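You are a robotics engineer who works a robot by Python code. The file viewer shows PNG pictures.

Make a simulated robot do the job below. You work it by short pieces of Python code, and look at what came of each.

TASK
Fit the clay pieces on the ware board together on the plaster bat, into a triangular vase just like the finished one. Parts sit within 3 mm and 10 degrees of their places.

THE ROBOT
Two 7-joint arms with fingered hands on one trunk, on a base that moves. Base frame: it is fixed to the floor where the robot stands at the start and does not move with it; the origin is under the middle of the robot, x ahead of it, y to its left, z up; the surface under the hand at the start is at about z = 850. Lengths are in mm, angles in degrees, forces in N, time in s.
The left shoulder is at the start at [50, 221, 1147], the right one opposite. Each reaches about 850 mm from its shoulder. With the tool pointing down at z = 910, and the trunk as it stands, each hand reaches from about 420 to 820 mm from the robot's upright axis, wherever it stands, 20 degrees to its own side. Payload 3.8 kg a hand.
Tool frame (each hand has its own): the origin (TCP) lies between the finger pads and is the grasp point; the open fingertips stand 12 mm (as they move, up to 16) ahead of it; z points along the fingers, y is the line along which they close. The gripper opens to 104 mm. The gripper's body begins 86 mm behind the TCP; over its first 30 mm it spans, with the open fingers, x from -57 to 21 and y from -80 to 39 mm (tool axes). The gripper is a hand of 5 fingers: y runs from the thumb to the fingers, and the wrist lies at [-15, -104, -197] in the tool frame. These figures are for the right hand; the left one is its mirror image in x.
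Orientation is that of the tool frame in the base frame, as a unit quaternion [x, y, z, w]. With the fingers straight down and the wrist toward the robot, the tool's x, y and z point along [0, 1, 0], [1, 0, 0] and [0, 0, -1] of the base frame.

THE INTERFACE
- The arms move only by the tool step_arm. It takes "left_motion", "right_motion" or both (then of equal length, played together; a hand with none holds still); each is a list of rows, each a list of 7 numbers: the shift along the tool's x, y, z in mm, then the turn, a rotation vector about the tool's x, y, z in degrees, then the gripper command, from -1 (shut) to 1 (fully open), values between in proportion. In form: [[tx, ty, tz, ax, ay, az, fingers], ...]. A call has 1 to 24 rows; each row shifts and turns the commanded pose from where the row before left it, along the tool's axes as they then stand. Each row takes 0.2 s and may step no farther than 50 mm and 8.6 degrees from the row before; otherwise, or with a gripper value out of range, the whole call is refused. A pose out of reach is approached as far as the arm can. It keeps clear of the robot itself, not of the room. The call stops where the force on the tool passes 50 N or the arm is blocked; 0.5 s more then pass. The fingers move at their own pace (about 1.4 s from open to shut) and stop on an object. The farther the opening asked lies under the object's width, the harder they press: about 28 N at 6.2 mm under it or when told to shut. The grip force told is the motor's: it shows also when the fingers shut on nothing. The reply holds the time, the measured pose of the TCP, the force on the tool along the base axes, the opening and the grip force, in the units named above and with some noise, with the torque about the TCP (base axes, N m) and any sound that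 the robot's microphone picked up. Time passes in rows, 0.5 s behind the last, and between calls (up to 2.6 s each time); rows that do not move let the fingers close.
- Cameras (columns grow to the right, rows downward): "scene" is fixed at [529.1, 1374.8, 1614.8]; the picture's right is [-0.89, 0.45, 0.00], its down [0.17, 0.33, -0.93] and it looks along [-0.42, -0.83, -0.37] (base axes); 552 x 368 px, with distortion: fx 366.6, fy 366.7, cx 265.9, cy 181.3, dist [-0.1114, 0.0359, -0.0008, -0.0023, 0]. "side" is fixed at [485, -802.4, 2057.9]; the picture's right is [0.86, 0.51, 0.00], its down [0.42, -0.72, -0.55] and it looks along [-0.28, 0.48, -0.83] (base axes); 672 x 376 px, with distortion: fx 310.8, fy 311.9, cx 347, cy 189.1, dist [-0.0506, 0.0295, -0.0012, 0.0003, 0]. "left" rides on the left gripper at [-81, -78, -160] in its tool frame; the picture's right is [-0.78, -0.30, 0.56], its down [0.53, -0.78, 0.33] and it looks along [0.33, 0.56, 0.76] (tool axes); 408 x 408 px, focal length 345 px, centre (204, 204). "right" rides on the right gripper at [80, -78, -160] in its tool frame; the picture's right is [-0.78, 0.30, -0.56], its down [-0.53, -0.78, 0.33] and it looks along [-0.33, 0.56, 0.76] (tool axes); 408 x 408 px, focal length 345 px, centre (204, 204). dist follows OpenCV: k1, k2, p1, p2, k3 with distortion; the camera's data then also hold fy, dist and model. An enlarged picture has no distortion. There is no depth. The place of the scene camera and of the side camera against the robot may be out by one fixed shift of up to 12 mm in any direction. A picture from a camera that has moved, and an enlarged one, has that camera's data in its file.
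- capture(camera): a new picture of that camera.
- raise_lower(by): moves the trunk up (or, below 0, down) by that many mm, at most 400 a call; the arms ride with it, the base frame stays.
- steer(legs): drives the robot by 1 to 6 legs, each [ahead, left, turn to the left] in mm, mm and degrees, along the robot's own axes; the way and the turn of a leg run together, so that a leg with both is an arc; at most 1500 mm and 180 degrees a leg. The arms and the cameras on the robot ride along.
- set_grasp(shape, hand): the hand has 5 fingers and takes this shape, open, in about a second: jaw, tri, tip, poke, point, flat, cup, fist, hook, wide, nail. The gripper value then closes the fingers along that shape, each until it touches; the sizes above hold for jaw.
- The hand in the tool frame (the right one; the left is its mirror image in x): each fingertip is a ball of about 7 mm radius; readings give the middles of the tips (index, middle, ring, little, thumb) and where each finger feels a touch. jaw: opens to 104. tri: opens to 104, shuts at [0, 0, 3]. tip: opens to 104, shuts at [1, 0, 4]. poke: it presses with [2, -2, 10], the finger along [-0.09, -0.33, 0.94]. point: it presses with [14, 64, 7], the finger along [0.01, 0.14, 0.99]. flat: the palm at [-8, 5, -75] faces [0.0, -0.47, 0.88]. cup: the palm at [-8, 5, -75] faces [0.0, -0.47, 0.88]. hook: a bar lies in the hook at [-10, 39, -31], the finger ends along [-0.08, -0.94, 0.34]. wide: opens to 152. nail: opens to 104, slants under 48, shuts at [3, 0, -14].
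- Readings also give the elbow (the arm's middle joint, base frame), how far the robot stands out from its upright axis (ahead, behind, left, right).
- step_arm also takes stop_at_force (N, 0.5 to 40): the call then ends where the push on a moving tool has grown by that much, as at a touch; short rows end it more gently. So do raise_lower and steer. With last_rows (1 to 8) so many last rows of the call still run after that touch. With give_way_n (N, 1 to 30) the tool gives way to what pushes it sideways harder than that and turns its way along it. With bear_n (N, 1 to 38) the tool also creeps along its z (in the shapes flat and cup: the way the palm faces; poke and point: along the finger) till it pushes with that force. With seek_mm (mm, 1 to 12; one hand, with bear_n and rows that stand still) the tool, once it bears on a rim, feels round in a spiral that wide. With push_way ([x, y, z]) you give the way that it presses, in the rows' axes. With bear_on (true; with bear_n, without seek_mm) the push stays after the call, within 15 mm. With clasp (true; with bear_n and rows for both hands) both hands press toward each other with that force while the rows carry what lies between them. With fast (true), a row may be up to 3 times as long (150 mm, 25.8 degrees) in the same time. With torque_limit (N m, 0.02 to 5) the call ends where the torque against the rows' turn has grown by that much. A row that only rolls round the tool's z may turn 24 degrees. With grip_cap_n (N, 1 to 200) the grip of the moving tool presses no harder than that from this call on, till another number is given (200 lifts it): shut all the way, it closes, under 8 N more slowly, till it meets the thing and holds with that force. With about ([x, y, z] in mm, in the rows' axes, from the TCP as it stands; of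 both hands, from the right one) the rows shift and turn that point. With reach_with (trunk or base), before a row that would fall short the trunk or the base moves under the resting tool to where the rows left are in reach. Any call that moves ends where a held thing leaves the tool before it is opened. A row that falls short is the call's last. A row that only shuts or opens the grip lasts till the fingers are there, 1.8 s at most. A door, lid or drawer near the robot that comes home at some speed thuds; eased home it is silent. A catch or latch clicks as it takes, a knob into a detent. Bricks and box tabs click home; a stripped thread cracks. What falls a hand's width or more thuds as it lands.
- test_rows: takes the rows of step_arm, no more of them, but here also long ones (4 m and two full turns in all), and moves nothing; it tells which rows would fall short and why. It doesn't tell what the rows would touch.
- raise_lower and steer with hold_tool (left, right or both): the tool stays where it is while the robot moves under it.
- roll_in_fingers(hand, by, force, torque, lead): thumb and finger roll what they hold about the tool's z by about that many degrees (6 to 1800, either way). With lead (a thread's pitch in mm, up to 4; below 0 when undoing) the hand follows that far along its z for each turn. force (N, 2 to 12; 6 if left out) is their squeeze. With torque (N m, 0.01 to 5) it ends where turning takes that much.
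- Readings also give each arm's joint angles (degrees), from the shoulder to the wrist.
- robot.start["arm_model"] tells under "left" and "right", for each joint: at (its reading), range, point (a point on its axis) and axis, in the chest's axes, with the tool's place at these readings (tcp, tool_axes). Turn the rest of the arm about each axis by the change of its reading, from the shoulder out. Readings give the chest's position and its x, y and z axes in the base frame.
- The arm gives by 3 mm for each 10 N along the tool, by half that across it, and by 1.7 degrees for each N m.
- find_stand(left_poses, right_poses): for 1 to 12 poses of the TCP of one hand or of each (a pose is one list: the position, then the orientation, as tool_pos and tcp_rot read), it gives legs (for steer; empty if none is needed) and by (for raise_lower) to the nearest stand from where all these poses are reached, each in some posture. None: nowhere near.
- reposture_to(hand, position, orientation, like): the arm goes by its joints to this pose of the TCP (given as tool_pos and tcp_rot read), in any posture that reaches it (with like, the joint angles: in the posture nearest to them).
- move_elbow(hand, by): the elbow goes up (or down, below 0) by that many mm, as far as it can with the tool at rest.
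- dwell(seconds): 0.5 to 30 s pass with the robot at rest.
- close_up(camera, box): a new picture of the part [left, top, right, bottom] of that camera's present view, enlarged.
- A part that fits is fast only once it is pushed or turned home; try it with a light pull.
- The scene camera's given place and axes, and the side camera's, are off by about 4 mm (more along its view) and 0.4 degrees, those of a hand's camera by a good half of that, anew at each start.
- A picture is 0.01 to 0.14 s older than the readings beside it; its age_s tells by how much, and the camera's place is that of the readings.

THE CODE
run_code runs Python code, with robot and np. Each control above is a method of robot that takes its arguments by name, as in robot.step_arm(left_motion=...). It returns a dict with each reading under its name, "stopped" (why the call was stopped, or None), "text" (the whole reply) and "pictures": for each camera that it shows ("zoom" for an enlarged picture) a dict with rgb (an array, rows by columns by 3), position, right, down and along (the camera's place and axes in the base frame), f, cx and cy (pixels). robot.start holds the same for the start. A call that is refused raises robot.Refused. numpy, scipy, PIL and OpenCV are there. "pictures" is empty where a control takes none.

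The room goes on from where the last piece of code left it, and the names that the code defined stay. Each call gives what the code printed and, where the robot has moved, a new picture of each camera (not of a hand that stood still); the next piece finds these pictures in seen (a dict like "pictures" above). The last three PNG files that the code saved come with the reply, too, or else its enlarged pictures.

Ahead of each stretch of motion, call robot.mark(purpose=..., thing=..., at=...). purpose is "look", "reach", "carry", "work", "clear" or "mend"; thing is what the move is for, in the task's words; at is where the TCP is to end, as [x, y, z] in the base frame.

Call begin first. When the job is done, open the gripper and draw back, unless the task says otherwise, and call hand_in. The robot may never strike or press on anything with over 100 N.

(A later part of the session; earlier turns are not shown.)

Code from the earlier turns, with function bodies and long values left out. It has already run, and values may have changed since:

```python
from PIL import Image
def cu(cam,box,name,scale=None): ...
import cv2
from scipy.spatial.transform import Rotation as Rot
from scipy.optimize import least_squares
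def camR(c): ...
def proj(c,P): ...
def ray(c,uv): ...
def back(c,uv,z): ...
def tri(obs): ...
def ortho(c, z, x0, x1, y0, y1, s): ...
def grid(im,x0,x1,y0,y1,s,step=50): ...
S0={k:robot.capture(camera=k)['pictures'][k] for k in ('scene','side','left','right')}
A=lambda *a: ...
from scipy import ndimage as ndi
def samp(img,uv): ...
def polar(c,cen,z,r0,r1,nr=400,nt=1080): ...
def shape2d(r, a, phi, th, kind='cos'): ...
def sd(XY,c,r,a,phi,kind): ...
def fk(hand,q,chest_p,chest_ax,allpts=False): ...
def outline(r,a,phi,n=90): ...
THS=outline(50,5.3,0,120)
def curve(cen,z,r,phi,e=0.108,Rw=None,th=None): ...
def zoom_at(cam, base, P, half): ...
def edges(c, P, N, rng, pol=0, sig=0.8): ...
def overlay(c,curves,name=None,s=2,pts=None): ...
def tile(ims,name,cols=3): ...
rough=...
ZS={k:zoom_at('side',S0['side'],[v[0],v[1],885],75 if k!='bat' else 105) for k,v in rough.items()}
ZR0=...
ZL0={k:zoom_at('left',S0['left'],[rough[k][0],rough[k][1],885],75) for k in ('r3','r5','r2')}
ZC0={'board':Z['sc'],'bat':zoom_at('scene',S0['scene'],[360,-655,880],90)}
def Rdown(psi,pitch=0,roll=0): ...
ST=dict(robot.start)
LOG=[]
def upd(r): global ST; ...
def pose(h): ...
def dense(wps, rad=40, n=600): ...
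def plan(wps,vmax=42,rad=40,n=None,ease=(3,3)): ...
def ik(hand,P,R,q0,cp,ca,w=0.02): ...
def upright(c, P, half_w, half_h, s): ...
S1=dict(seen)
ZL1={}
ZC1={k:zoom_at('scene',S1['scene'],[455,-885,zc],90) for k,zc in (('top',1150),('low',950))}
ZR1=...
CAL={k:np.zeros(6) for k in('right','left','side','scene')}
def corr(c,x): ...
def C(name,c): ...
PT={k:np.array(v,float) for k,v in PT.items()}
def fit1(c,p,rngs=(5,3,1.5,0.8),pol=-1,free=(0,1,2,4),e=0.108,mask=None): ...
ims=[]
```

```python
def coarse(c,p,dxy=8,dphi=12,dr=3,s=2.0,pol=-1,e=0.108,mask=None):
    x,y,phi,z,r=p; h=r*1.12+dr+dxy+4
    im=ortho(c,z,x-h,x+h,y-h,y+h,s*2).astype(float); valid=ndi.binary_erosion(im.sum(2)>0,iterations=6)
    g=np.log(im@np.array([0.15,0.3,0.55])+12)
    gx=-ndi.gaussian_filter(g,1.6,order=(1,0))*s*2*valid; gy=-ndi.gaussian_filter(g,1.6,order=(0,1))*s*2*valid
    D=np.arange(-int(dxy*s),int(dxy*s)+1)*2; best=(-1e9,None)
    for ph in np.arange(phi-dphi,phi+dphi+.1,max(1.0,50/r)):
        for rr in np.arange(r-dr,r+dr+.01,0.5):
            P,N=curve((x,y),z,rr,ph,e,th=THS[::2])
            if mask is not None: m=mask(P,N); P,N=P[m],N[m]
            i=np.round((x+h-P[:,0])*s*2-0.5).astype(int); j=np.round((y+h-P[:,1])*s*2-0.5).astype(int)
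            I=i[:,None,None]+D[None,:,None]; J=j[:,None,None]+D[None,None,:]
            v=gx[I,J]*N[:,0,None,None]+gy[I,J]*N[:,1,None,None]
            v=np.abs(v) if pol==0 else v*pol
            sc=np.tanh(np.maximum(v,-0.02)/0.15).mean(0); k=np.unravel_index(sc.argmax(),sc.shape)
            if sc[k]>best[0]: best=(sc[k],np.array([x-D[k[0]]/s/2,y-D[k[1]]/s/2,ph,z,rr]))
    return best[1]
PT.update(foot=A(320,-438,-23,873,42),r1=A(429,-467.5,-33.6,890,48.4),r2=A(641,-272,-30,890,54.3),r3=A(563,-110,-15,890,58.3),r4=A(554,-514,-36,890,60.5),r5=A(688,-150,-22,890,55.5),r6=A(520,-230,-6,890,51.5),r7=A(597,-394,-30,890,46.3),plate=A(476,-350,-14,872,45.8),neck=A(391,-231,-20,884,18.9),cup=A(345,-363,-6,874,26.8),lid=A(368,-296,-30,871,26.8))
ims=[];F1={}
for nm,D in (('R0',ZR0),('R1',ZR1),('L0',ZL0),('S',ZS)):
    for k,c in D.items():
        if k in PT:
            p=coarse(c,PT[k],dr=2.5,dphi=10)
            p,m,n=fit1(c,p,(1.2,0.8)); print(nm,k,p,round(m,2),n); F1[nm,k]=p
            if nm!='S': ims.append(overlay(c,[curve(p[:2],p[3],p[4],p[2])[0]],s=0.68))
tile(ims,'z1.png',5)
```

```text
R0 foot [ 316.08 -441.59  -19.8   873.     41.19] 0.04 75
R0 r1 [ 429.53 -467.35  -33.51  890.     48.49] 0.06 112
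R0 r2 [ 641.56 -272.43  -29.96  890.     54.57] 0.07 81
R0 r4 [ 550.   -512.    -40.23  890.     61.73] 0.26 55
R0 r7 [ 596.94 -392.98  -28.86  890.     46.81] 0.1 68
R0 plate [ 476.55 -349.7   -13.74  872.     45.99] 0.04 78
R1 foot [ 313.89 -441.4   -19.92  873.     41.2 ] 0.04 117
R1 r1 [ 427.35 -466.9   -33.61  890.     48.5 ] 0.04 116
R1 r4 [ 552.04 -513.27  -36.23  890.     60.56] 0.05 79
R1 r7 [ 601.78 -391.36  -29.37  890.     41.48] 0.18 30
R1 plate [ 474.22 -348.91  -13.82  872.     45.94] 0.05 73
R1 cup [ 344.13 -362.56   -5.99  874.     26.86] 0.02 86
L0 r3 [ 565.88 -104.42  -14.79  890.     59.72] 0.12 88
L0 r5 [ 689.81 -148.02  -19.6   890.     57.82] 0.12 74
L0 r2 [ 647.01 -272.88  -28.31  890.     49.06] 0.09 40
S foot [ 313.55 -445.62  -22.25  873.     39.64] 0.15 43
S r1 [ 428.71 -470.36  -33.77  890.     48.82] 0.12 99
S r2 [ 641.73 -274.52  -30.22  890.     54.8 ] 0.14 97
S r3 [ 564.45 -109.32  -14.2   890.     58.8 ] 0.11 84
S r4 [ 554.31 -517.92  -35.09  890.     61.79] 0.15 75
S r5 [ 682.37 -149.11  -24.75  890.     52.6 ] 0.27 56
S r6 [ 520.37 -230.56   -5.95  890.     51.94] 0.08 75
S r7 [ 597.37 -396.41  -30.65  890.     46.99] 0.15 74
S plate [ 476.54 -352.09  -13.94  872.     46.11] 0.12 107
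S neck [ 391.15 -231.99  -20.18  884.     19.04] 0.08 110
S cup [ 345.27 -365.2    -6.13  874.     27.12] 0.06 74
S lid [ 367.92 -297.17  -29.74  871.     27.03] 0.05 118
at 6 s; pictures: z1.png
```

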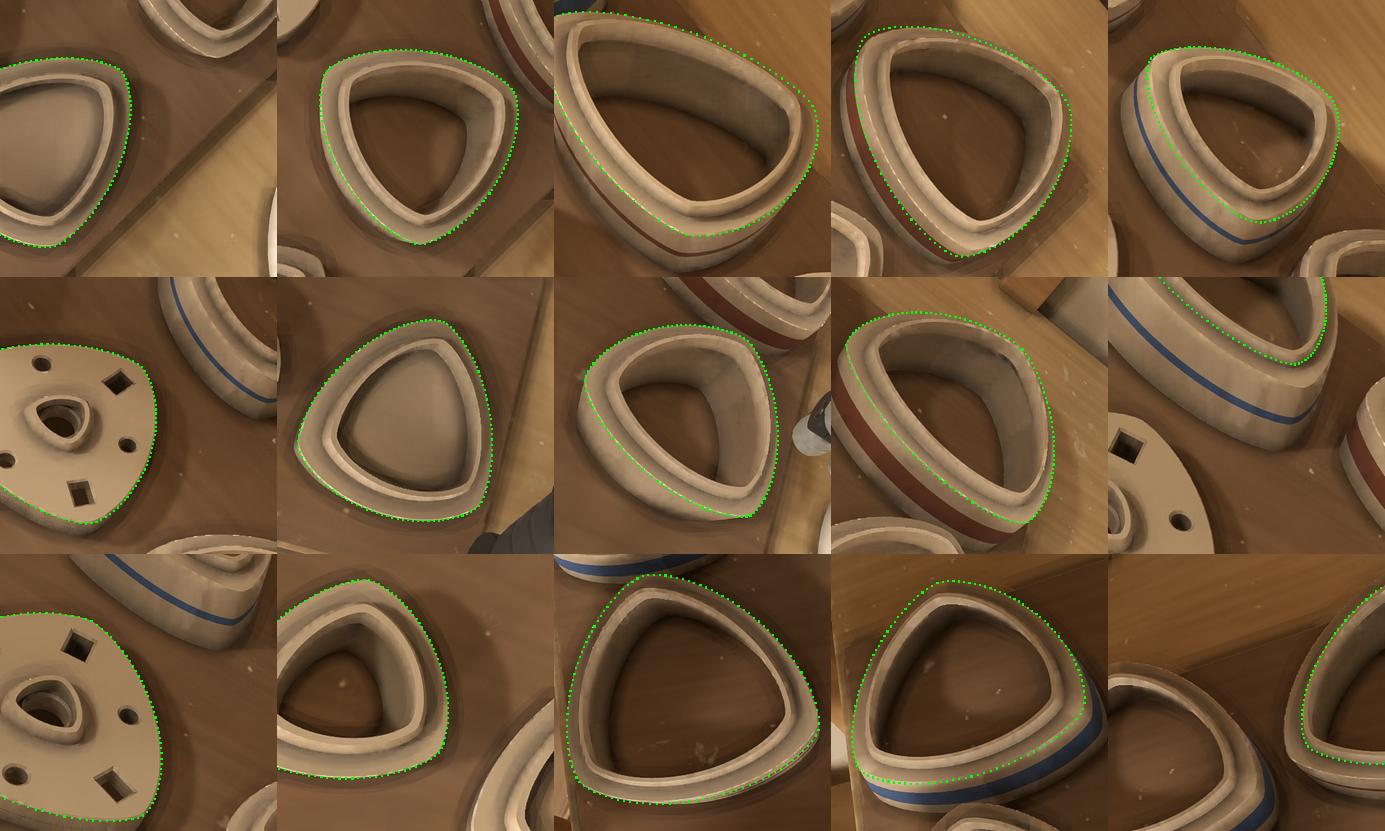

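```python
for s_,rd in ((S0,LOG and robot.start),(S1,ST)):
    c=s_['right']; p=np.array(rd['right_tool_pos']); R=Rot.from_quat(rd['right_tcp_rot']).as_matrix()
    print((c['position']-p)@R, np.round(camR(c)@R,4).tolist())
ZR1['bat']=zoom_at('right',S1['right'],[359,-655,872],105)
TH0=np.linspace(0,2*np.pi,120,endpoint=False)
for nm,c in (('R0',ZR0['bat']),('S',ZS['bat'])):
  for z in (870,874):
    p=coarse(c,A(360,-655,0,z,92),dphi=0,dr=4,e=0); p,m,n=fit1(c,p,(1.5,1),free=(0,1,4),e=0); print(nm,p,m,n)
pb=fit1(ZR0['bat'],coarse(ZR0['bat'],A(360,-655,0,872,92),dphi=0,dr=4,e=0),(1.5,1),free=(0,1,4),e=0)[0]
p=coarse(ZS['bat'],A(361,-657,-13,872,39),dphi=6,dr=3,pol=1); p,m,n=fit1(ZS['bat'],p,(1.2,1),pol=1); print('recess S',p,m,n)
cv=[curve(pb[:2],z,pb[4],0,0)[0] for z in (872,842)]+[curve(pb[:2],872,39.5,-13)[0]]
tile([overlay(ZR0['bat'],cv,s=1.6),overlay(upright(ZL1['bat'],[359,-655,870],105,60,3.2),cv,s=1),overlay(ZS['bat'],[curve(p[:2],p[3],p[4],p[2])[0]],s=1),overlay(ZR1['bat'],cv,s=1.6)],'z1.png',2)
```

```text
[  81.02  -78.88 -158.5 ] [[-0.7752, 0.2979, -0.5571], [-0.5356, -0.7775, 0.3295], [-0.3351, 0.5538, 0.7622]]
[  80.99  -79.56 -157.65] [[-0.7772, 0.295, -0.5558], [-0.5334, -0.7774, 0.3333], [-0.3338, 0.5556, 0.7615]]
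R0 [ 362.4  -656.33    0.    870.     93.41] 0.058953247867823286 36
R0 [ 361.48 -654.14    0.    874.     92.58] 0.05927974293406364 36
S [ 359.03 -655.9     0.    870.     93.08] 0.07203187894616414 115
S [ 359.46 -656.4     0.    874.     92.77] 0.07183628435550003 115
recess S [ 359.69 -656.67  -12.43  872.     38.78] 0.1116183933017253 109
at 6 s; pictures: z1.png
```

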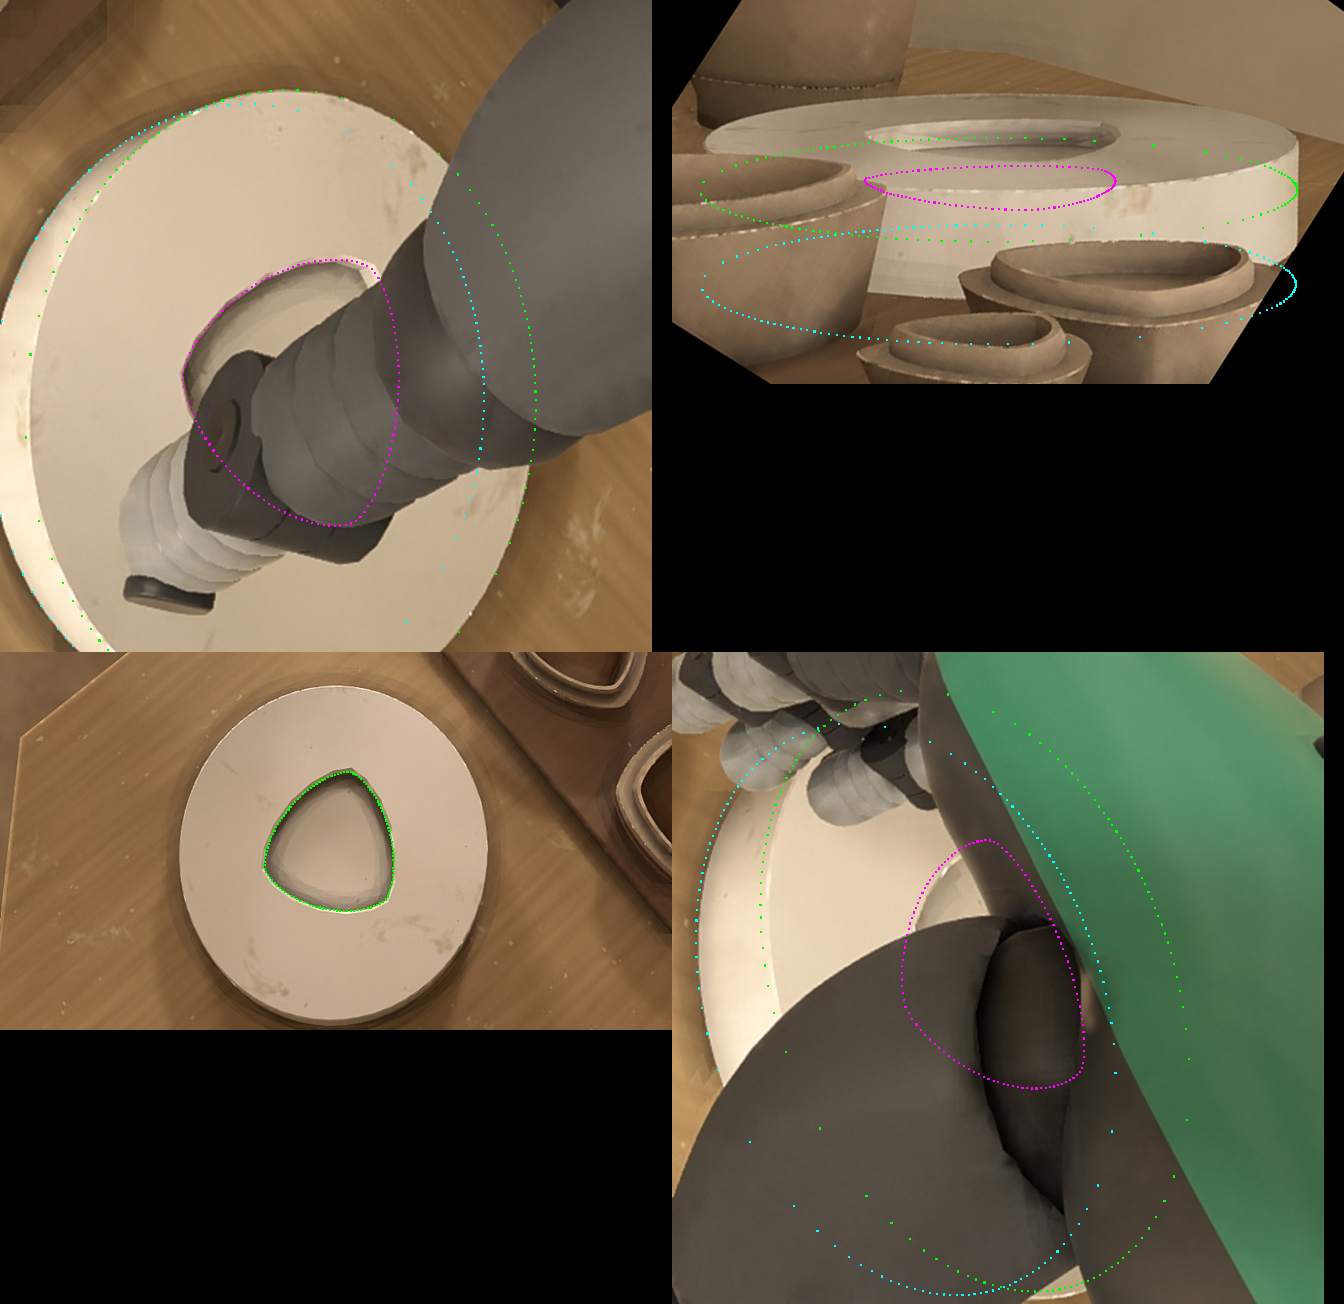

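```python
PT.update(foot=A(315,-441.5,-19.9,873,41.2),r1=A(428.4,-467.1,-33.6,890,48.5),r2=A(640.5,-272,-30,890,54.6),r3=A(564,-107,-14.5,890,58.6),r4=A(553,-514,-36,890,60.6),r5=A(688,-150,-22,890,55.5),r6=A(519.8,-228,-6,890,51.7),r7=A(596.5,-393.3,-30,890,46.6),plate=A(475.5,-349.3,-13.8,872,46),neck=A(390.5,-229.3,-20,884,18.9),cup=A(344.7,-362.5,-6,874,26.9),lid=A(367.3,-294.4,-29.7,871,26.9))
cv=lambda k,dz=0,dr=0: curve(PT[k][:2],PT[k][3]+dz,PT[k][4]+dr,PT[k][2])[0]
allc=[cv(k) for k in('foot','r1','cup','lid','neck','plate')]
tile([overlay(upright(ZL1['foot'],[345,-420,880],75,45,4.5),allc,s=1),overlay(upright(ZL1['neck'],[375,-270,880],60,36,5.6),allc,s=1)],'z1.png',2)
overlay(ZC0['bat'],allc+[curve(pb[:2],872,pb[4],0,0)[0]],'z2.png',2)
```

```text
at 6 s; pictures: z1.png, z2.png
```

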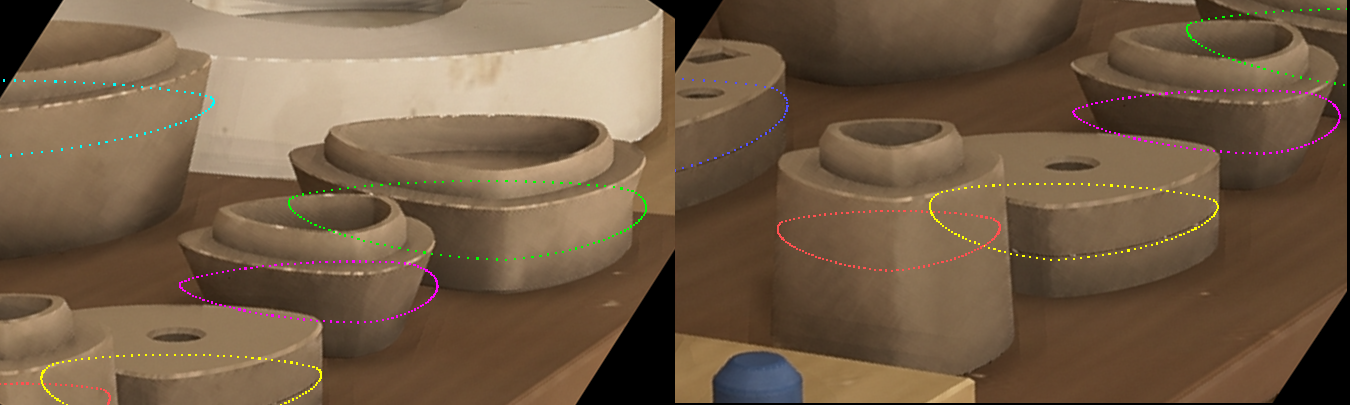

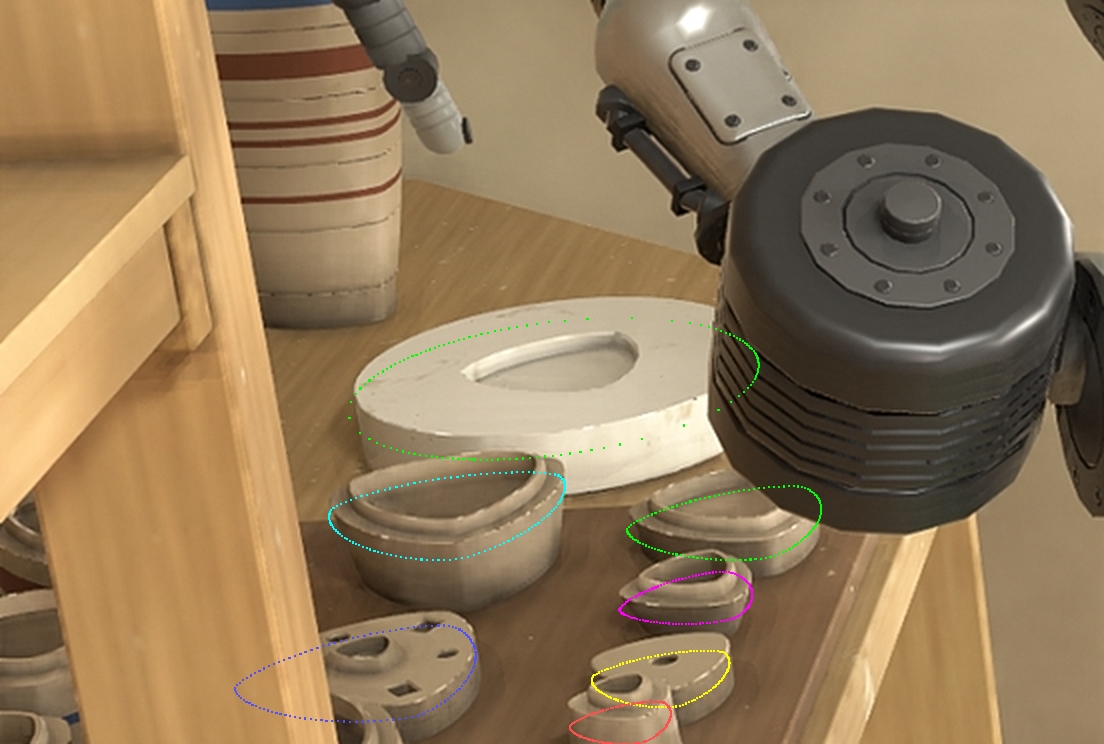

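```python
def tips(h='right',st=None):
    st=st or ST; p=np.array(st[h+'_tool_pos']); R=Rot.from_quat(st[h+'_tcp_rot']).as_matrix()
    return p+np.array(st[h+'_fingertips'])@R.T
def ballc(c,P,r=7):
    a=P-c['position']; a/=np.linalg.norm(a); u=np.cross(a,[0.3,0.1,1.]); u/=np.linalg.norm(u); v=np.cross(a,u); t=np.linspace(0,2*np.pi,40,endpoint=False)[:,None]
    return P+r*(np.cos(t)*u+np.sin(t)*v)
T=tips()
zi=zoom_at('right',S1['right'],T[:3],14); zt=zoom_at('right',S1['right'],T[4],18); zc=zoom_at('scene',S1['scene'],T,30)
u=upright(ZL1['hand'],[319,-435,1005],75,35,4.5); u2=upright(zc,[319,-435,1005],75,35,4.5)
tile([overlay(u,[ballc(u,P) for P in T],s=1),overlay(u2,[ballc(u2,P) for P in T],s=1),overlay(zi,[ballc(zi,P) for P in T],s=1.2),overlay(zt,[ballc(zt,P) for P in T],s=1.2)],'z1.png',2)
```

```text
at 6 s; pictures: z1.png
```

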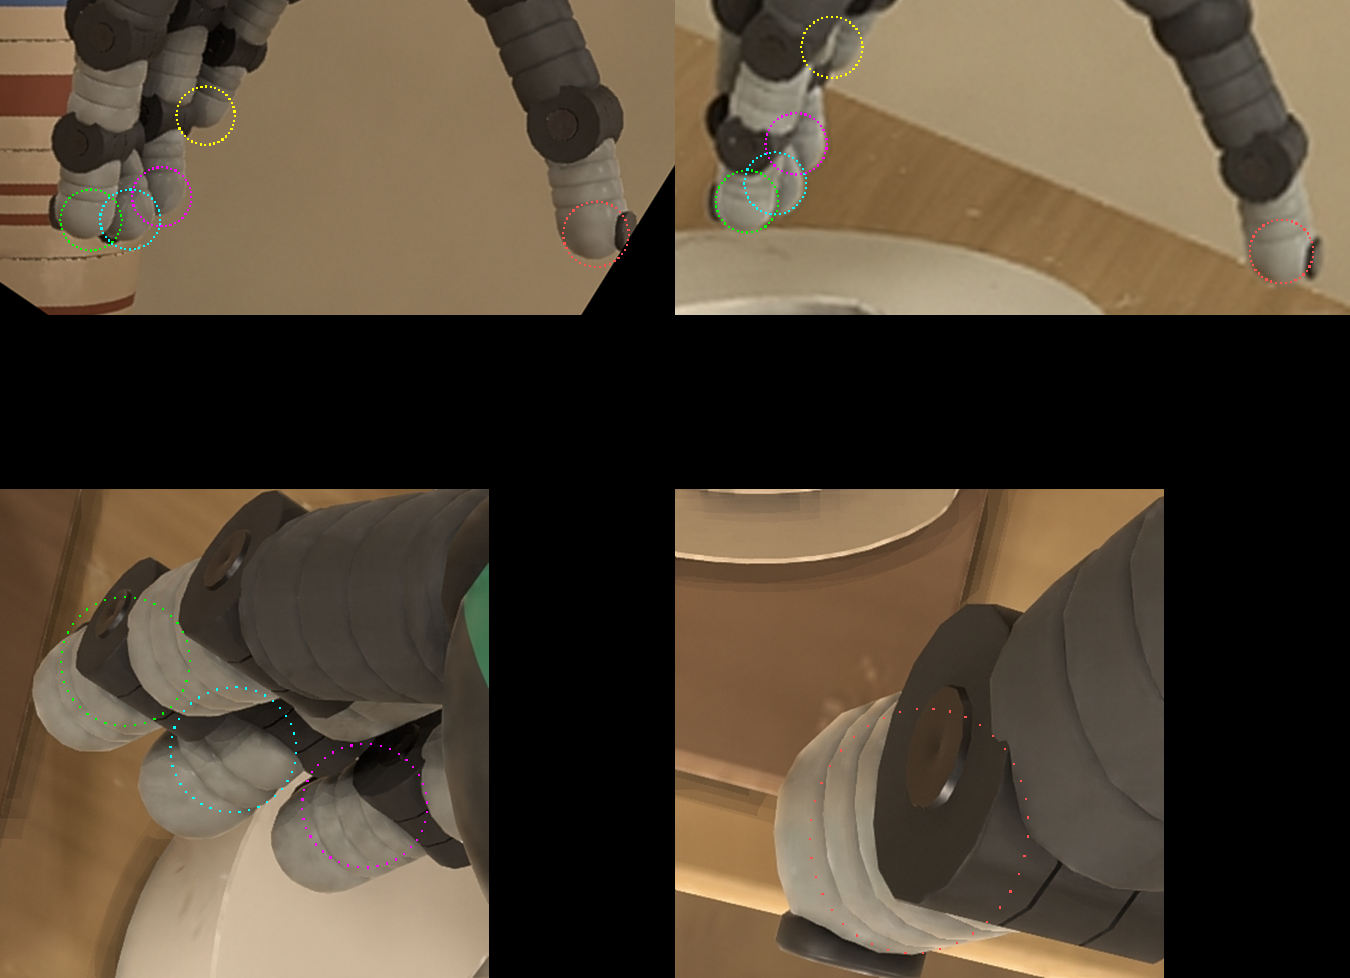

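```python
def shiftsearch(c,P,N,rng_mm,pol=0,bias=(0,0)):
    uv=proj(c,P); T=np.cross(N,[0,0,1.]); t=proj(c,P+0.3*T)-uv; t/=np.linalg.norm(t,axis=1,keepdims=True)
    n=np.stack([-t[:,1],t[:,0]],1); n*=np.sign(((proj(c,P+0.3*N)-uv)*n).sum(1))[:,None]
    g=np.log(c['rgb']@np.array([0.15,0.3,0.55])+12); gu=ndi.gaussian_filter(g,1.0,order=(0,1)); gv=ndi.gaussian_filter(g,1.0,order=(1,0))
    m=int(rng_mm*c['f']/np.linalg.norm(P.mean(0)-c['position'])); D=np.arange(-m,m+1); H,W=g.shape
    I=np.round(uv[:,1]+bias[1]-0.5).astype(int)[:,None,None]+D[None,:,None]; J=np.round(uv[:,0]+bias[0]-0.5).astype(int)[:,None,None]+D[None,None,:]
    ok=(I>=0)&(I<H)&(J>=0)&(J<W); I=np.clip(I,0,H-1); J=np.clip(J,0,W-1)
    v=(gu[I,J]*n[:,0,None,None]+gv[I,J]*n[:,1,None,None])*ok
    v=np.abs(v) if pol==0 else v*pol
    sc=np.tanh(v/0.05).mean(0); k=np.unravel_index(sc.argmax(),sc.shape)
    return np.array([D[k[1]]+bias[0],D[k[0]]+bias[1]],float)
def shifted(c,d): 
    e=dict(c); e['cx']=c['cx']+d[0]; e['cy']=c['cy']+d[1]; return e
EE={'bat':0.0}
def pcurve(k,p=None):
    p=PT[k] if p is None else p
    return curve(p[:2],p[3],p[4],p[2],EE.get(k,0.108),th=TH0 if k=='bat' else None)
OBS=[]  # (camname, cam, part, idx, uv, n, weight)
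def addobs(name,c,k,P,N,rng,pol,mask=None,cs=None,w=1.0):
    uv,n,s=edges(cs or c,P,N,rng,pol); ok=s>0.025
    if mask is not None: ok&=mask
    OBS.append(dict(name=name,c=c,k=k,i=np.where(ok)[0],uv=uv[ok],n=n[ok],w=w))
for nm,name,D,ks in (('R0','right',ZR0,('foot','r1','r2','plate')),('R1','right',ZR1,('foot','r1','r4','plate','cup')),('S','side',ZS,('r1','r2','r3','r4','r6','r7','plate','neck','cup','lid'))):
    for k in ks:
        P,N=pcurve(k,F1[nm,k]); addobs(name,D[k],k,P,N,0.7,-1)
P,N=pcurve('bat',pb); addobs('right',ZR0['bat'],'bat',P,N,0.7,-1)
ps=A(359.25,-656.15,0,872,92.92); P,N=pcurve('bat',ps); addobs('side',ZS['bat'],'bat',P,N,0.9,-1)
PT['bat']=A(360,-654,0,876,92.3)
ims=[]
for name,c,ks,dz in (('left',ZL1['foot'],('foot','cup'),10.5),('left',ZL1['r1'],('r1',),10.5),('left',ZL1['neck'],('lid','neck'),10),('left',ZL1['bat'],('bat',),11),('scene',ZC0['bat'],('foot','r1','lid','cup','plate','bat'),8),('scene',ZC0['board'],('r1','lid','cup','neck','r2'),8)):
    cs_=[]
    for k in ks:
        p=PT[k]+A(0,0,0,dz,0); P,N=pcurve(k,p)
        v=c['position']-P; v/=np.linalg.norm(v,axis=1,keepdims=True)
        m=((N*v).sum(1)>-0.3)|(k in('bat','lid'))
        d=shiftsearch(c,P[m],N[m],3.5); cs=shifted(c,d); addobs(name,c,k,P,N,0.9,0,m,cs)
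        cs_.append(np.array([c['position']+ray(c,u)*100 for u in OBS[-1]['uv']]))
    ims.append(overlay(c,cs_,s=1.1 if name=='left' else 0.82))
tile(ims,'z1.png',3)
```

```text
at 6 s; pictures: z1.png
```

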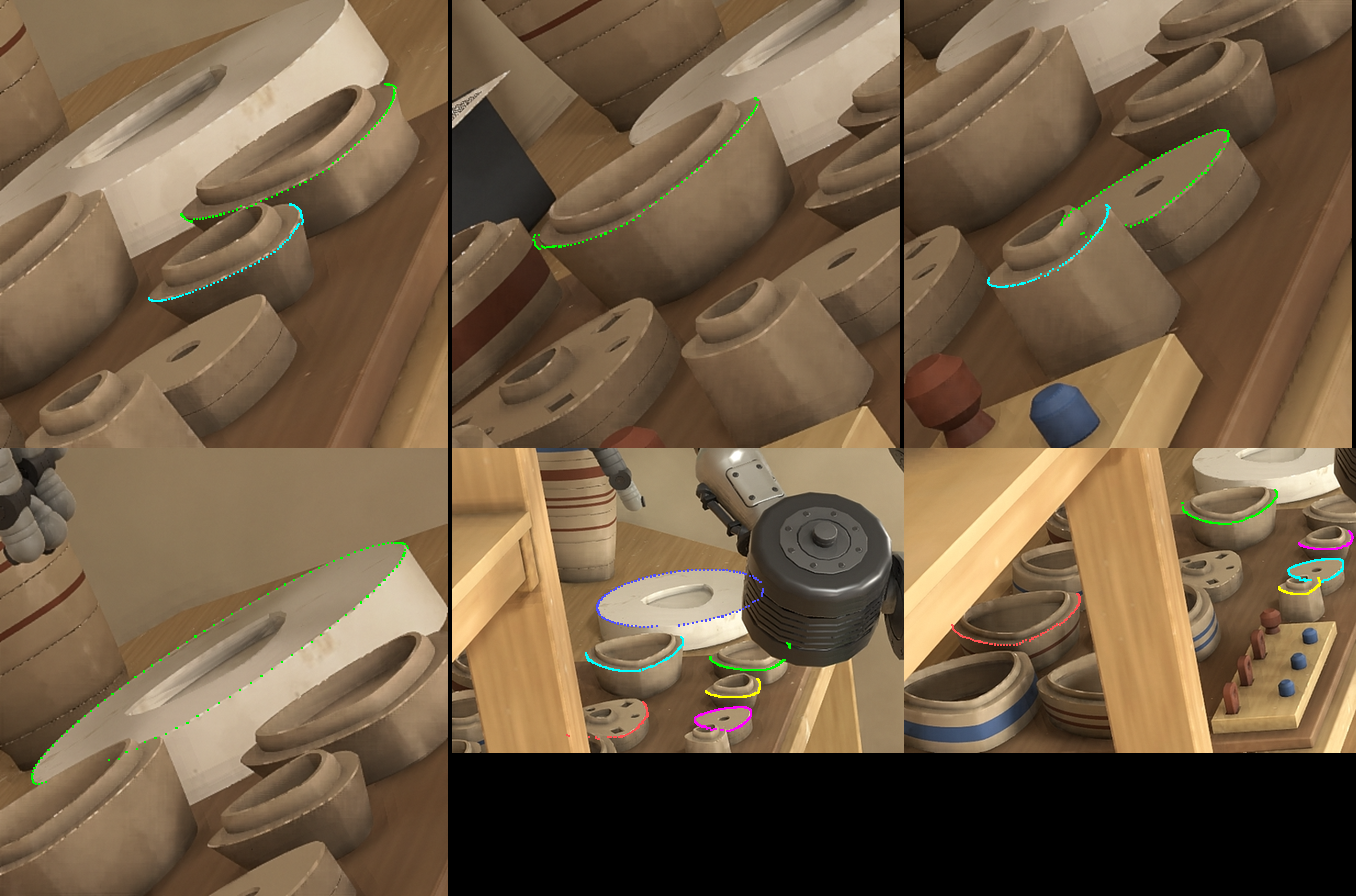

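```python
PTS=[('right',zi,T[0],A(91,692-489)/1.2,0.4),('right',zi,T[1],A(195,781-489)/1.2,0.4),('right',zi,T[2],A(328,837-489)/1.2,0.4),
     ('left',u,T[0],A(86,208),0.6),('left',u,T[4],A(594,226),0.6),('scene',u2,T[0],A(70,199),0.8),('scene',u2,T[4],A(608,247),0.8)]
# upright views share the optical centre: turn their pixels back into the source pictures
src={id(u):ZL1['hand'],id(u2):zc}
PTS=[(n,src[id(c)],P,proj(src[id(c)],c['position']+500*ray(c,uv)),s) if id(c) in src else (n,c,P,uv,s) for n,c,P,uv,s in PTS]
PRI=dict(right=A(2.5,2.5,4,.25,.25,.25),left=A(2.5,2.5,4,.25,.25,.25),side=A(8,8,9,.4,.4,.4),scene=A(8,8,9,.4,.4,.4))
def BA(extra=None,verbose=True):
    ks=sorted({o['k'] for o in OBS}); names=list(CAL)
    x0=np.r_[np.concatenate([CAL[n] for n in names]),np.concatenate([PT[k] for k in ks])]
    def unpack(x): return {n:x[6*i:6*i+6] for i,n in enumerate(names)},{k:x[24+5*i:29+5*i] for i,k in enumerate(ks)}
    def f(x,detail=False):
        cal,pt=unpack(x); out=[]; cur={k:pcurve(k,pt[k])[0] for k in ks}
        for o in OBS:
            c=corr(o['c'],cal[o['name']]); P=cur[o['k']][o['i']]
            r=((proj(c,P)-o['uv'])*o['n']).sum(1)*np.linalg.norm(P.mean(0)-c['position'])/c['f']
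            s={'right':0.15,'left':0.25,'side':0.3,'scene':0.4}[o['name']]
            if detail: print(o['name'],o['k'],len(r),round(float(np.median(np.abs(r))),2),end=' | ')
            r=r/s; out.append(np.sign(r)*np.sqrt(np.log1p(r*r))*0.35*o['w'])
        for n,c,P,uv,s in PTS:
            c=corr(c,cal[n]); r=(proj(c,P)-uv)*np.linalg.norm(P-c['position'])/c['f']; out.append(r/s)
            if detail: print(n,r,end=' ')
        for n in names: out.append(cal[n]/PRI[n])
        rings=[pt[k][3] for k in ks if k[0]=='r' and k[1].isdigit()]; out.append((np.array(rings)-np.mean(rings))/0.1)
        if 'bat' in pt: out.append([pt['bat'][2]])
        if extra: out.append(extra(cal,pt))
        return np.concatenate(out)
    s=least_squares(f,x0,x_scale='jac',max_nfev=60); cal,pt=unpack(s.x)
    cov=np.sqrt(np.diag(np.linalg.pinv(s.jac.T@s.jac))); cs,ps=unpack(cov)
    CAL.update(cal); PT.update(pt)
    if verbose:
        f(s.x,True); print()
        for n in names: print(n,cal[n],'+-',cs[n])
        for k in ks: print(k,pt[k],'+-',ps[k])
for k in PT:
    if k!='bat': PT[k][3]+=4
BA()
```

```text
right foot 75 0.07 | right r1 118 0.08 | right r2 95 0.09 | right plate 83 0.1 | right foot 120 0.05 | right r1 118 0.04 | right r4 107 0.09 | right plate 74 0.11 | right cup 86 0.03 | side r1 120 0.14 | side r2 115 0.13 | side r3 102 0.12 | side r4 110 0.29 | side r6 109 0.1 | side r7 119 0.17 | side plate 120 0.14 | side neck 120 0.11 | side cup 96 0.15 | side lid 120 0.09 | right bat 53 0.08 | side bat 120 0.08 | left foot 77 0.37 | left cup 75 0.08 | left r1 73 0.25 | left lid 97 0.18 | left neck 76 0.16 | left bat 111 0.14 | scene foot 60 0.33 | scene r1 77 0.39 | scene lid 115 0.25 | scene cup 72 0.24 | scene plate 47 0.31 | scene bat 105 0.27 | scene r1 75 0.41 | scene lid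 114 0.33 | scene cup 72 0.21 | scene neck 76 0.3 | scene r2 72 0.26 | right [0.28 0.8 ] right [0.41 0.29] right [-0.24  0.06] left [ 0.12 -0.06] left [-1.14 -0.3 ] scene [0.5  0.04] scene [-0.43  0.37] 
right [ 4.32 -3.76 -8.27 -0.04 -0.28 -0.14] +- [0.35 0.35 0.46 0.07 0.05 0.08]
left [-0.42  0.73 -0.8  -0.07  0.17  0.03] +- [1.33 1.   1.58 0.07 0.09 0.07]
side [ 2.11 -6.65  0.44  0.02 -0.03 -0.18] +- [2.32 2.55 1.54 0.12 0.11 0.1 ]
scene [-1.91  2.79 -3.43  0.03  0.09  0.11] +- [3.43 1.69 2.58 0.04 0.1  0.07]
bat [ 359.72 -650.53    0.05  884.49   92.18] +- [0.44 0.4  1.   0.38 0.12]
cup [ 344.31 -360.08   -5.88  881.69   27.04] +- [0.21 0.31 0.39 0.35 0.05]
foot [ 314.   -439.04  -19.68  881.76   41.26] +- [0.18 0.33 0.22 0.34 0.06]
lid [ 366.78 -292.27  -29.45  879.17   26.98] +- [0.31 0.36 0.68 0.37 0.08]
neck [ 390.   -228.11  -20.9   893.95   18.95] +- [0.4  0.39 1.09 0.39 0.09]
plate [ 475.29 -346.27  -13.65  879.05   46.1 ] +- [0.27 0.3  0.24 0.4  0.07]
r1 [ 428.02 -464.55  -33.44  898.11   48.59] +- [0.2  0.29 0.19 0.36 0.06]
r2 [ 639.59 -268.74  -29.88  898.18   54.58] +- [0.42 0.53 0.26 0.4  0.08]
r3 [ 562.11 -104.39  -14.12  898.13   58.63] +- [0.65 0.58 0.44 0.39 0.13]
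r4 [ 552.94 -510.41  -36.07  898.09   60.64] +- [0.36 0.41 0.26 0.38 0.12]
r6 [ 518.49 -225.36   -5.79  898.13   51.77] +- [0.45 0.44 0.47 0.39 0.12]
r7 [ 595.79 -390.42  -30.4   898.13   46.78] +- [0.35 0.47 0.54 0.39 0.12]
at 6 s; pictures: none, as the robot has not moved
```

```python
c=C('side',ZS['bat']); p=coarse(c,A(360,-650.5,-12.4,884.5,39),dphi=4,dr=2,dxy=3,pol=1); p,m,n=fit1(c,p,(1.2,1),pol=1); print('recess',p,m,n); REC=p
zb=C('left',zoom_at('left',S1['left'],[360,-650,880],50)); ub=upright(zb,[360,-650,880],50,18,12)
zf=C('left',zoom_at('left',S1['left'],[314,-439,875],50)); uf=upright(zf,[314,-439,875],50,24,12)
tile([overlay(ub,[curve((359.8,-650.6),884.5,40,-12.4)[0],curve((359.8,-650.6),876.5,38.3,-12.4)[0]],s=1),overlay(uf,[pcurve('foot')[0],curve(PT['foot'][:2],862,37.3,PT['foot'][2])[0],curve(PT['foot'][:2],888,31,PT['foot'][2])[0]],s=1)],'z1.png',1)
```

```text
recess [ 360.21 -651.    -12.26  884.5    38.48] 0.10576993415120889 109
at 6 s; pictures: z1.png
```

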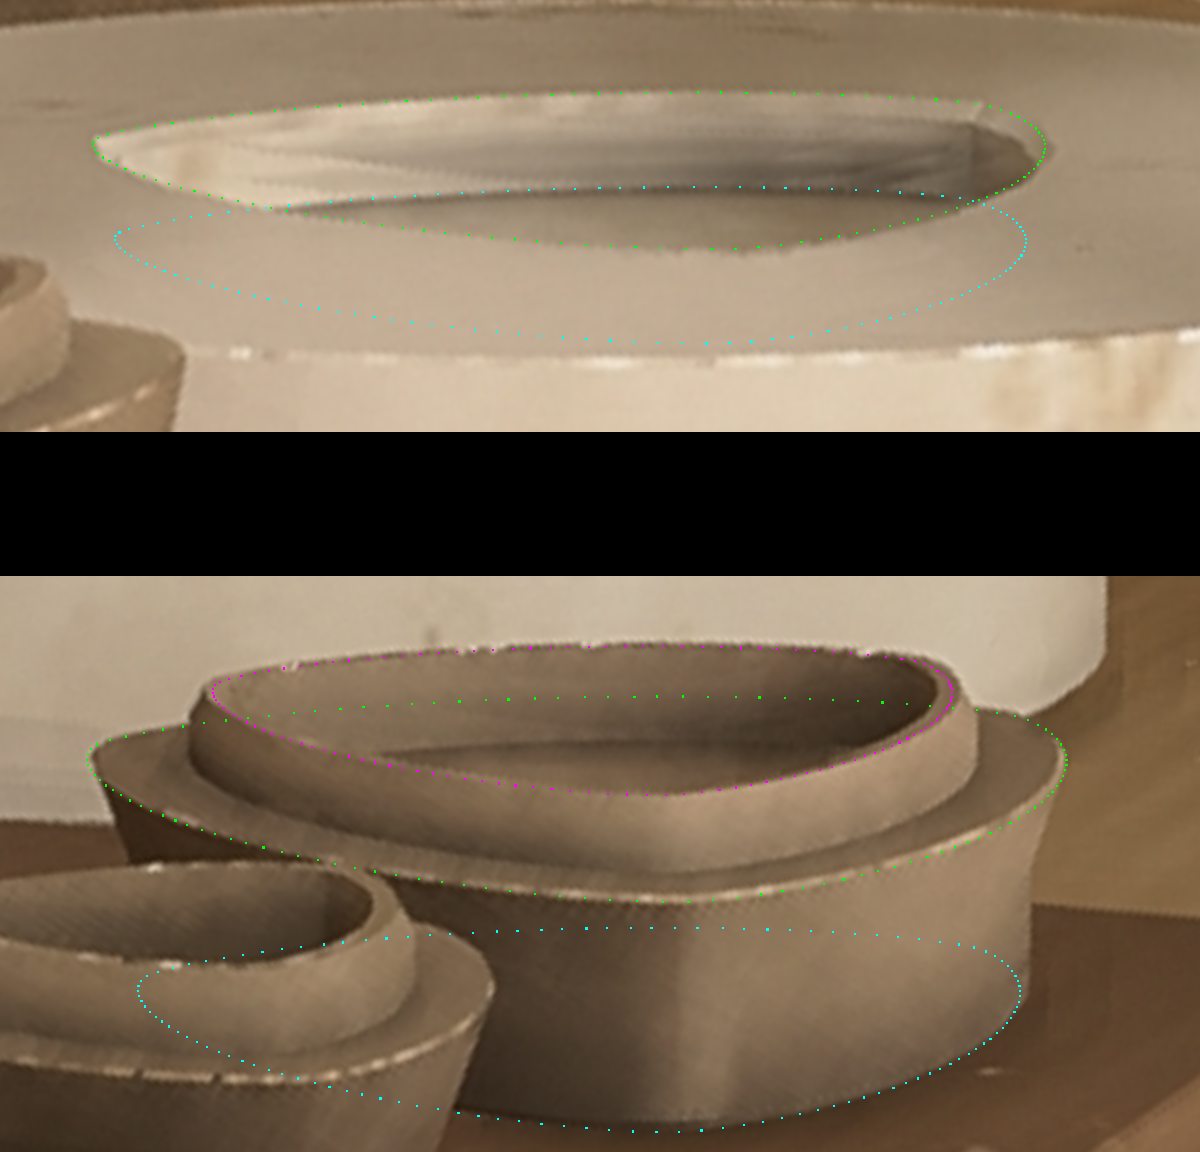

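```python
c=C('side',ZS['r5']); p=coarse(c,A(686,-146,-22,898.1,56),dphi=8,dr=2,dxy=6); p,m,n=fit1(c,p,(1.2,.8)); print('r5 side',p,m,n)
c=C('left',ZL0['r5']); p2=coarse(c,A(686,-146,-22,898.1,56),dphi=8,dr=2,dxy=6); p2,m,n=fit1(c,p2,(1.2,.8)); print('r5 left',p2,m,n)
ims=[overlay(C('side',ZS['r5']),[pcurve('r5',p)[0]],s=1),overlay(c,[pcurve('r5',p2)[0],pcurve('r5',p)[0]],s=1.2)]; tile(ims,'z1.png')
PT['r5']=p
RB=dict(foot=38,r1=41.3,r2=48.6,r3=54.6,r4=58.6,r5=60.6,r6=56.5,r7=51.8,plate=46.8,neck=20.5,cup=19,lid=27)
def sdist(XY,k,r=None):
    p=PT[k]; r=r or max(p[4],RB[k]); return sd(np.atleast_2d(XY),p[:2],r,0.108*r,np.radians(p[2]),'cos')
def grasp_geom(r,rb=7.0):
    # thumb on the side, corner between index and middle; returns width, TCP shift along the corner
    ys=np.linspace(r,r*1.3+10,400); d=sd(np.c_[ys,np.full_like(ys,8.4)],A(0,0),r,0.108*r,0,'cos')
    yf=np.interp(rb,d,ys)-rb; yt=r*(1-0.108)
    return yf+yt,(yf-yt)/2
def grasp_xy(k,r=None,psi=None):
    p=PT[k]; psi=p[2] if psi is None else psi; w,o=grasp_geom(r or p[4]); R=Rdown(psi)
    return p[:2]+o*R[:2,1]+2.5*R[:2,0],w
order=['foot','r1','r2','r3','r4','r5','r6','r7','plate']
for i,k in enumerate(order):
    xy,w=grasp_xy(k); R=Rdown(PT[k][2]); op=w+12+2*max(0,(RB[k]-PT[k][4])*0.3)
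    F=np.array([[6,op/2+7],[-11,op/2+7.3],[-27.5,op/2+8],[-43,op/2+5.5],[0,-op/2-7]])
    XY=xy+F@R[:2,:2].T
    rest=order[i+1:]+['neck','cup','lid']
    d=np.array([sdist(XY,j) for j in rest])-7
    print(k,xy,round(w,1),round(op,1),'clear',d.min(0).round(1),[rest[j] for j in d.argmin(0)])
```

```text
r5 side [ 683.11 -148.85  -19.63  898.1    57.48] 0.23823918457558638 60
r5 left [ 681.97 -148.8   -18.94  898.1    57.33] 0.16962185857238538 68
foot [ 318.04 -437.83] 80.4 92.4 clear [ 7.8  8.3 11.7 21.4 61.3] ['r1', 'r1', 'r1', 'r1', 'cup']
r1 [ 432.96 -464.81] 95.2 107.2 clear [ 5.   8.7 14.4 24.8 49.7] ['r4', 'r4', 'r4', 'r4', 'cup']
r2 [ 645.13 -269.05] 107.3 119.3 clear [88.9 75.1 60.6 45.7  0.3] ['r5', 'r7', 'r7', 'r7', 'r6']
r3 [ 567.98 -103.29] 115.5 127.5 clear [ -5.9  -9.1 -10.1  -5.7  74. ] ['r5', 'r5', 'r5', 'r5', 'r6']
r4 [ 558.99 -511.72] 119.5 131.5 clear [107.6 120.5 133.8 144.8  60.4] ['r7', 'r7', 'r7', 'r7', 'r7']
r5 [ 688.93 -148.28] 113.1 127.0 clear [180.  170.3 162.2 152.7  86.8] ['r6', 'r6', 'r6', 'r6', 'r6']
r6 [ 523.35 -223.34] 101.6 116.5 clear [102.3  85.5  69.2  54.8  42.2] ['r7', 'r7', 'r7', 'r7', 'neck']
r7 [ 600.54 -390.32] 91.5 106.6 clear [134.8 133.9 135.1 134.6  15.8] ['plate', 'plate', 'plate', 'plate', 'plate']
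plate [ 479.73 -344.78] 90.2 102.6 clear [144.9 147.4 151.3 148.1  31.6] ['lid', 'lid', 'cup', 'cup', 'lid']
at 6 s; pictures: z1.png
```

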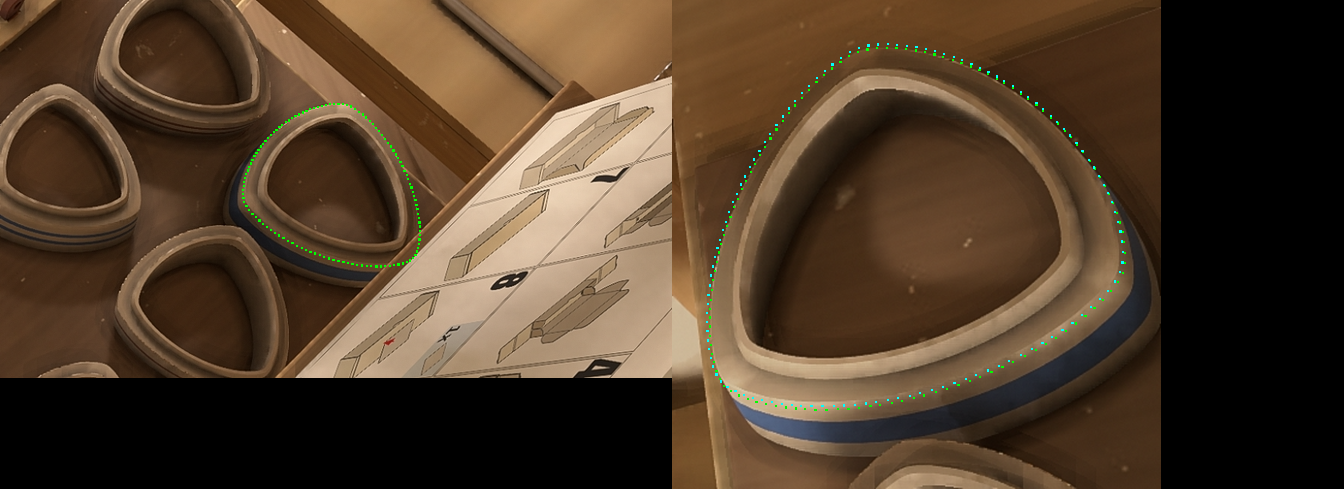

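```python
def gval(op): return op/76-1   # wide shape
GR={'right':0.45}
def show(r,h='right'):
    print('t',r['clock'],'stop',r['stopped'],'pos',r[h+'_tool_pos'],'ypr',ypr(h).round(2),'F',r[h+'_force'],'Tq',r[h+'_ft_torque'],'w',r[h+'_gripper_width'],'gf',r[h+'_finger_force'])
    print('  tips',r[h+'_fingertips'],'q',r[h+'_joint angles'])
    known=('clock','left_','right_','left joints','right joints','trunk travel','robot x','stands out','chest ')
    for l in r['text'].split('\n'):
        if not l.startswith(known) or 'touch' in l or 'mean' in l: print('  >',l)
def ypr(h='right',R=None):
    R=pose(h)[1] if R is None else R; psi=np.degrees(np.arctan2(R[1,1]-R[0,0],R[0,1]+R[1,0]))
    return np.r_[psi,Rot.from_matrix(Rdown(psi).T@R).as_rotvec(degrees=True)[:2]]
def go(wps,vmax=42,rad=40,ease=(3,3),n=None,tail=0,test=False,start=None,**kw):
    p,R=start or pose('right'); rows,P,_=plan([(p,R,GR['right'])]+wps,vmax,rad,n,ease)
    rows+=[[0,0,0,0,0,0,rows[-1][6]]]*tail
    if test:
        t=robot.test_rows(right_motion=rows)['text']
        if not t.startswith('every row'): raise RuntimeError(t)
    r=upd(robot.step_arm(right_motion=rows,**kw)); GR['right']=rows[-1][6]; show(r); return r
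xy,w=grasp_xy('foot'); Rg=Rdown(PT['foot'][2])
robot.mark(purpose='reach',thing='foot piece of the vase',at=[*xy,885])
r=go([(A(*xy,930),Rg,gval(93))],test=True,vmax=30)
r=upd(robot.raise_lower(by=130,hold_tool='right')); show(r); print(r['chest position'],r['chest axes'],r['left_tool_pos'])
```

```text
t 7.7 stop None pos [318.6, -438.2, 930.5] ypr [-19.79   0.16  -0.03] F [0.2, -0.1, -0.3] Tq [0.01, -0.02, -0.01] w 96.4 gf 6.4
  tips [[5.4, 52.5, 5.1], [-11.3, 53.3, 4.0], [-27.3, 54.1, -0.1], [-43.1, 53.5, -17.1], [0.2, -50.8, 4.1]] q [-30.9, 37.6, 56.2, 142.8, 51.7, -87.0, 21.8]
t 10.3 stop None pos [318.2, -438.1, 929.0] ypr [-19.79   0.07  -0.09] F [-0.1, 0.6, -0.1] Tq [0.03, 0.02, -0.05] w 95.9 gf 0.0
  tips [[5.2, 48.5, 5.6], [-11.3, 53.3, 4.0], [-27.3, 54.1, -0.1], [-43.1, 53.5, -17.1], [0.2, -54.0, 2.4]] q [-37.0, 32.5, 33.1, 129.8, 32.5, -66.4, 20.7]
[-21.7, 1.0, 1284.2] [[0.9996, 0.0, -0.0286], [0.0, 1.0, 0.0], [0.0286, 0.0, 0.9996]] [378.9, 219.5, 1148.2]
at 10 s; pictures: scene, right, left, side
```

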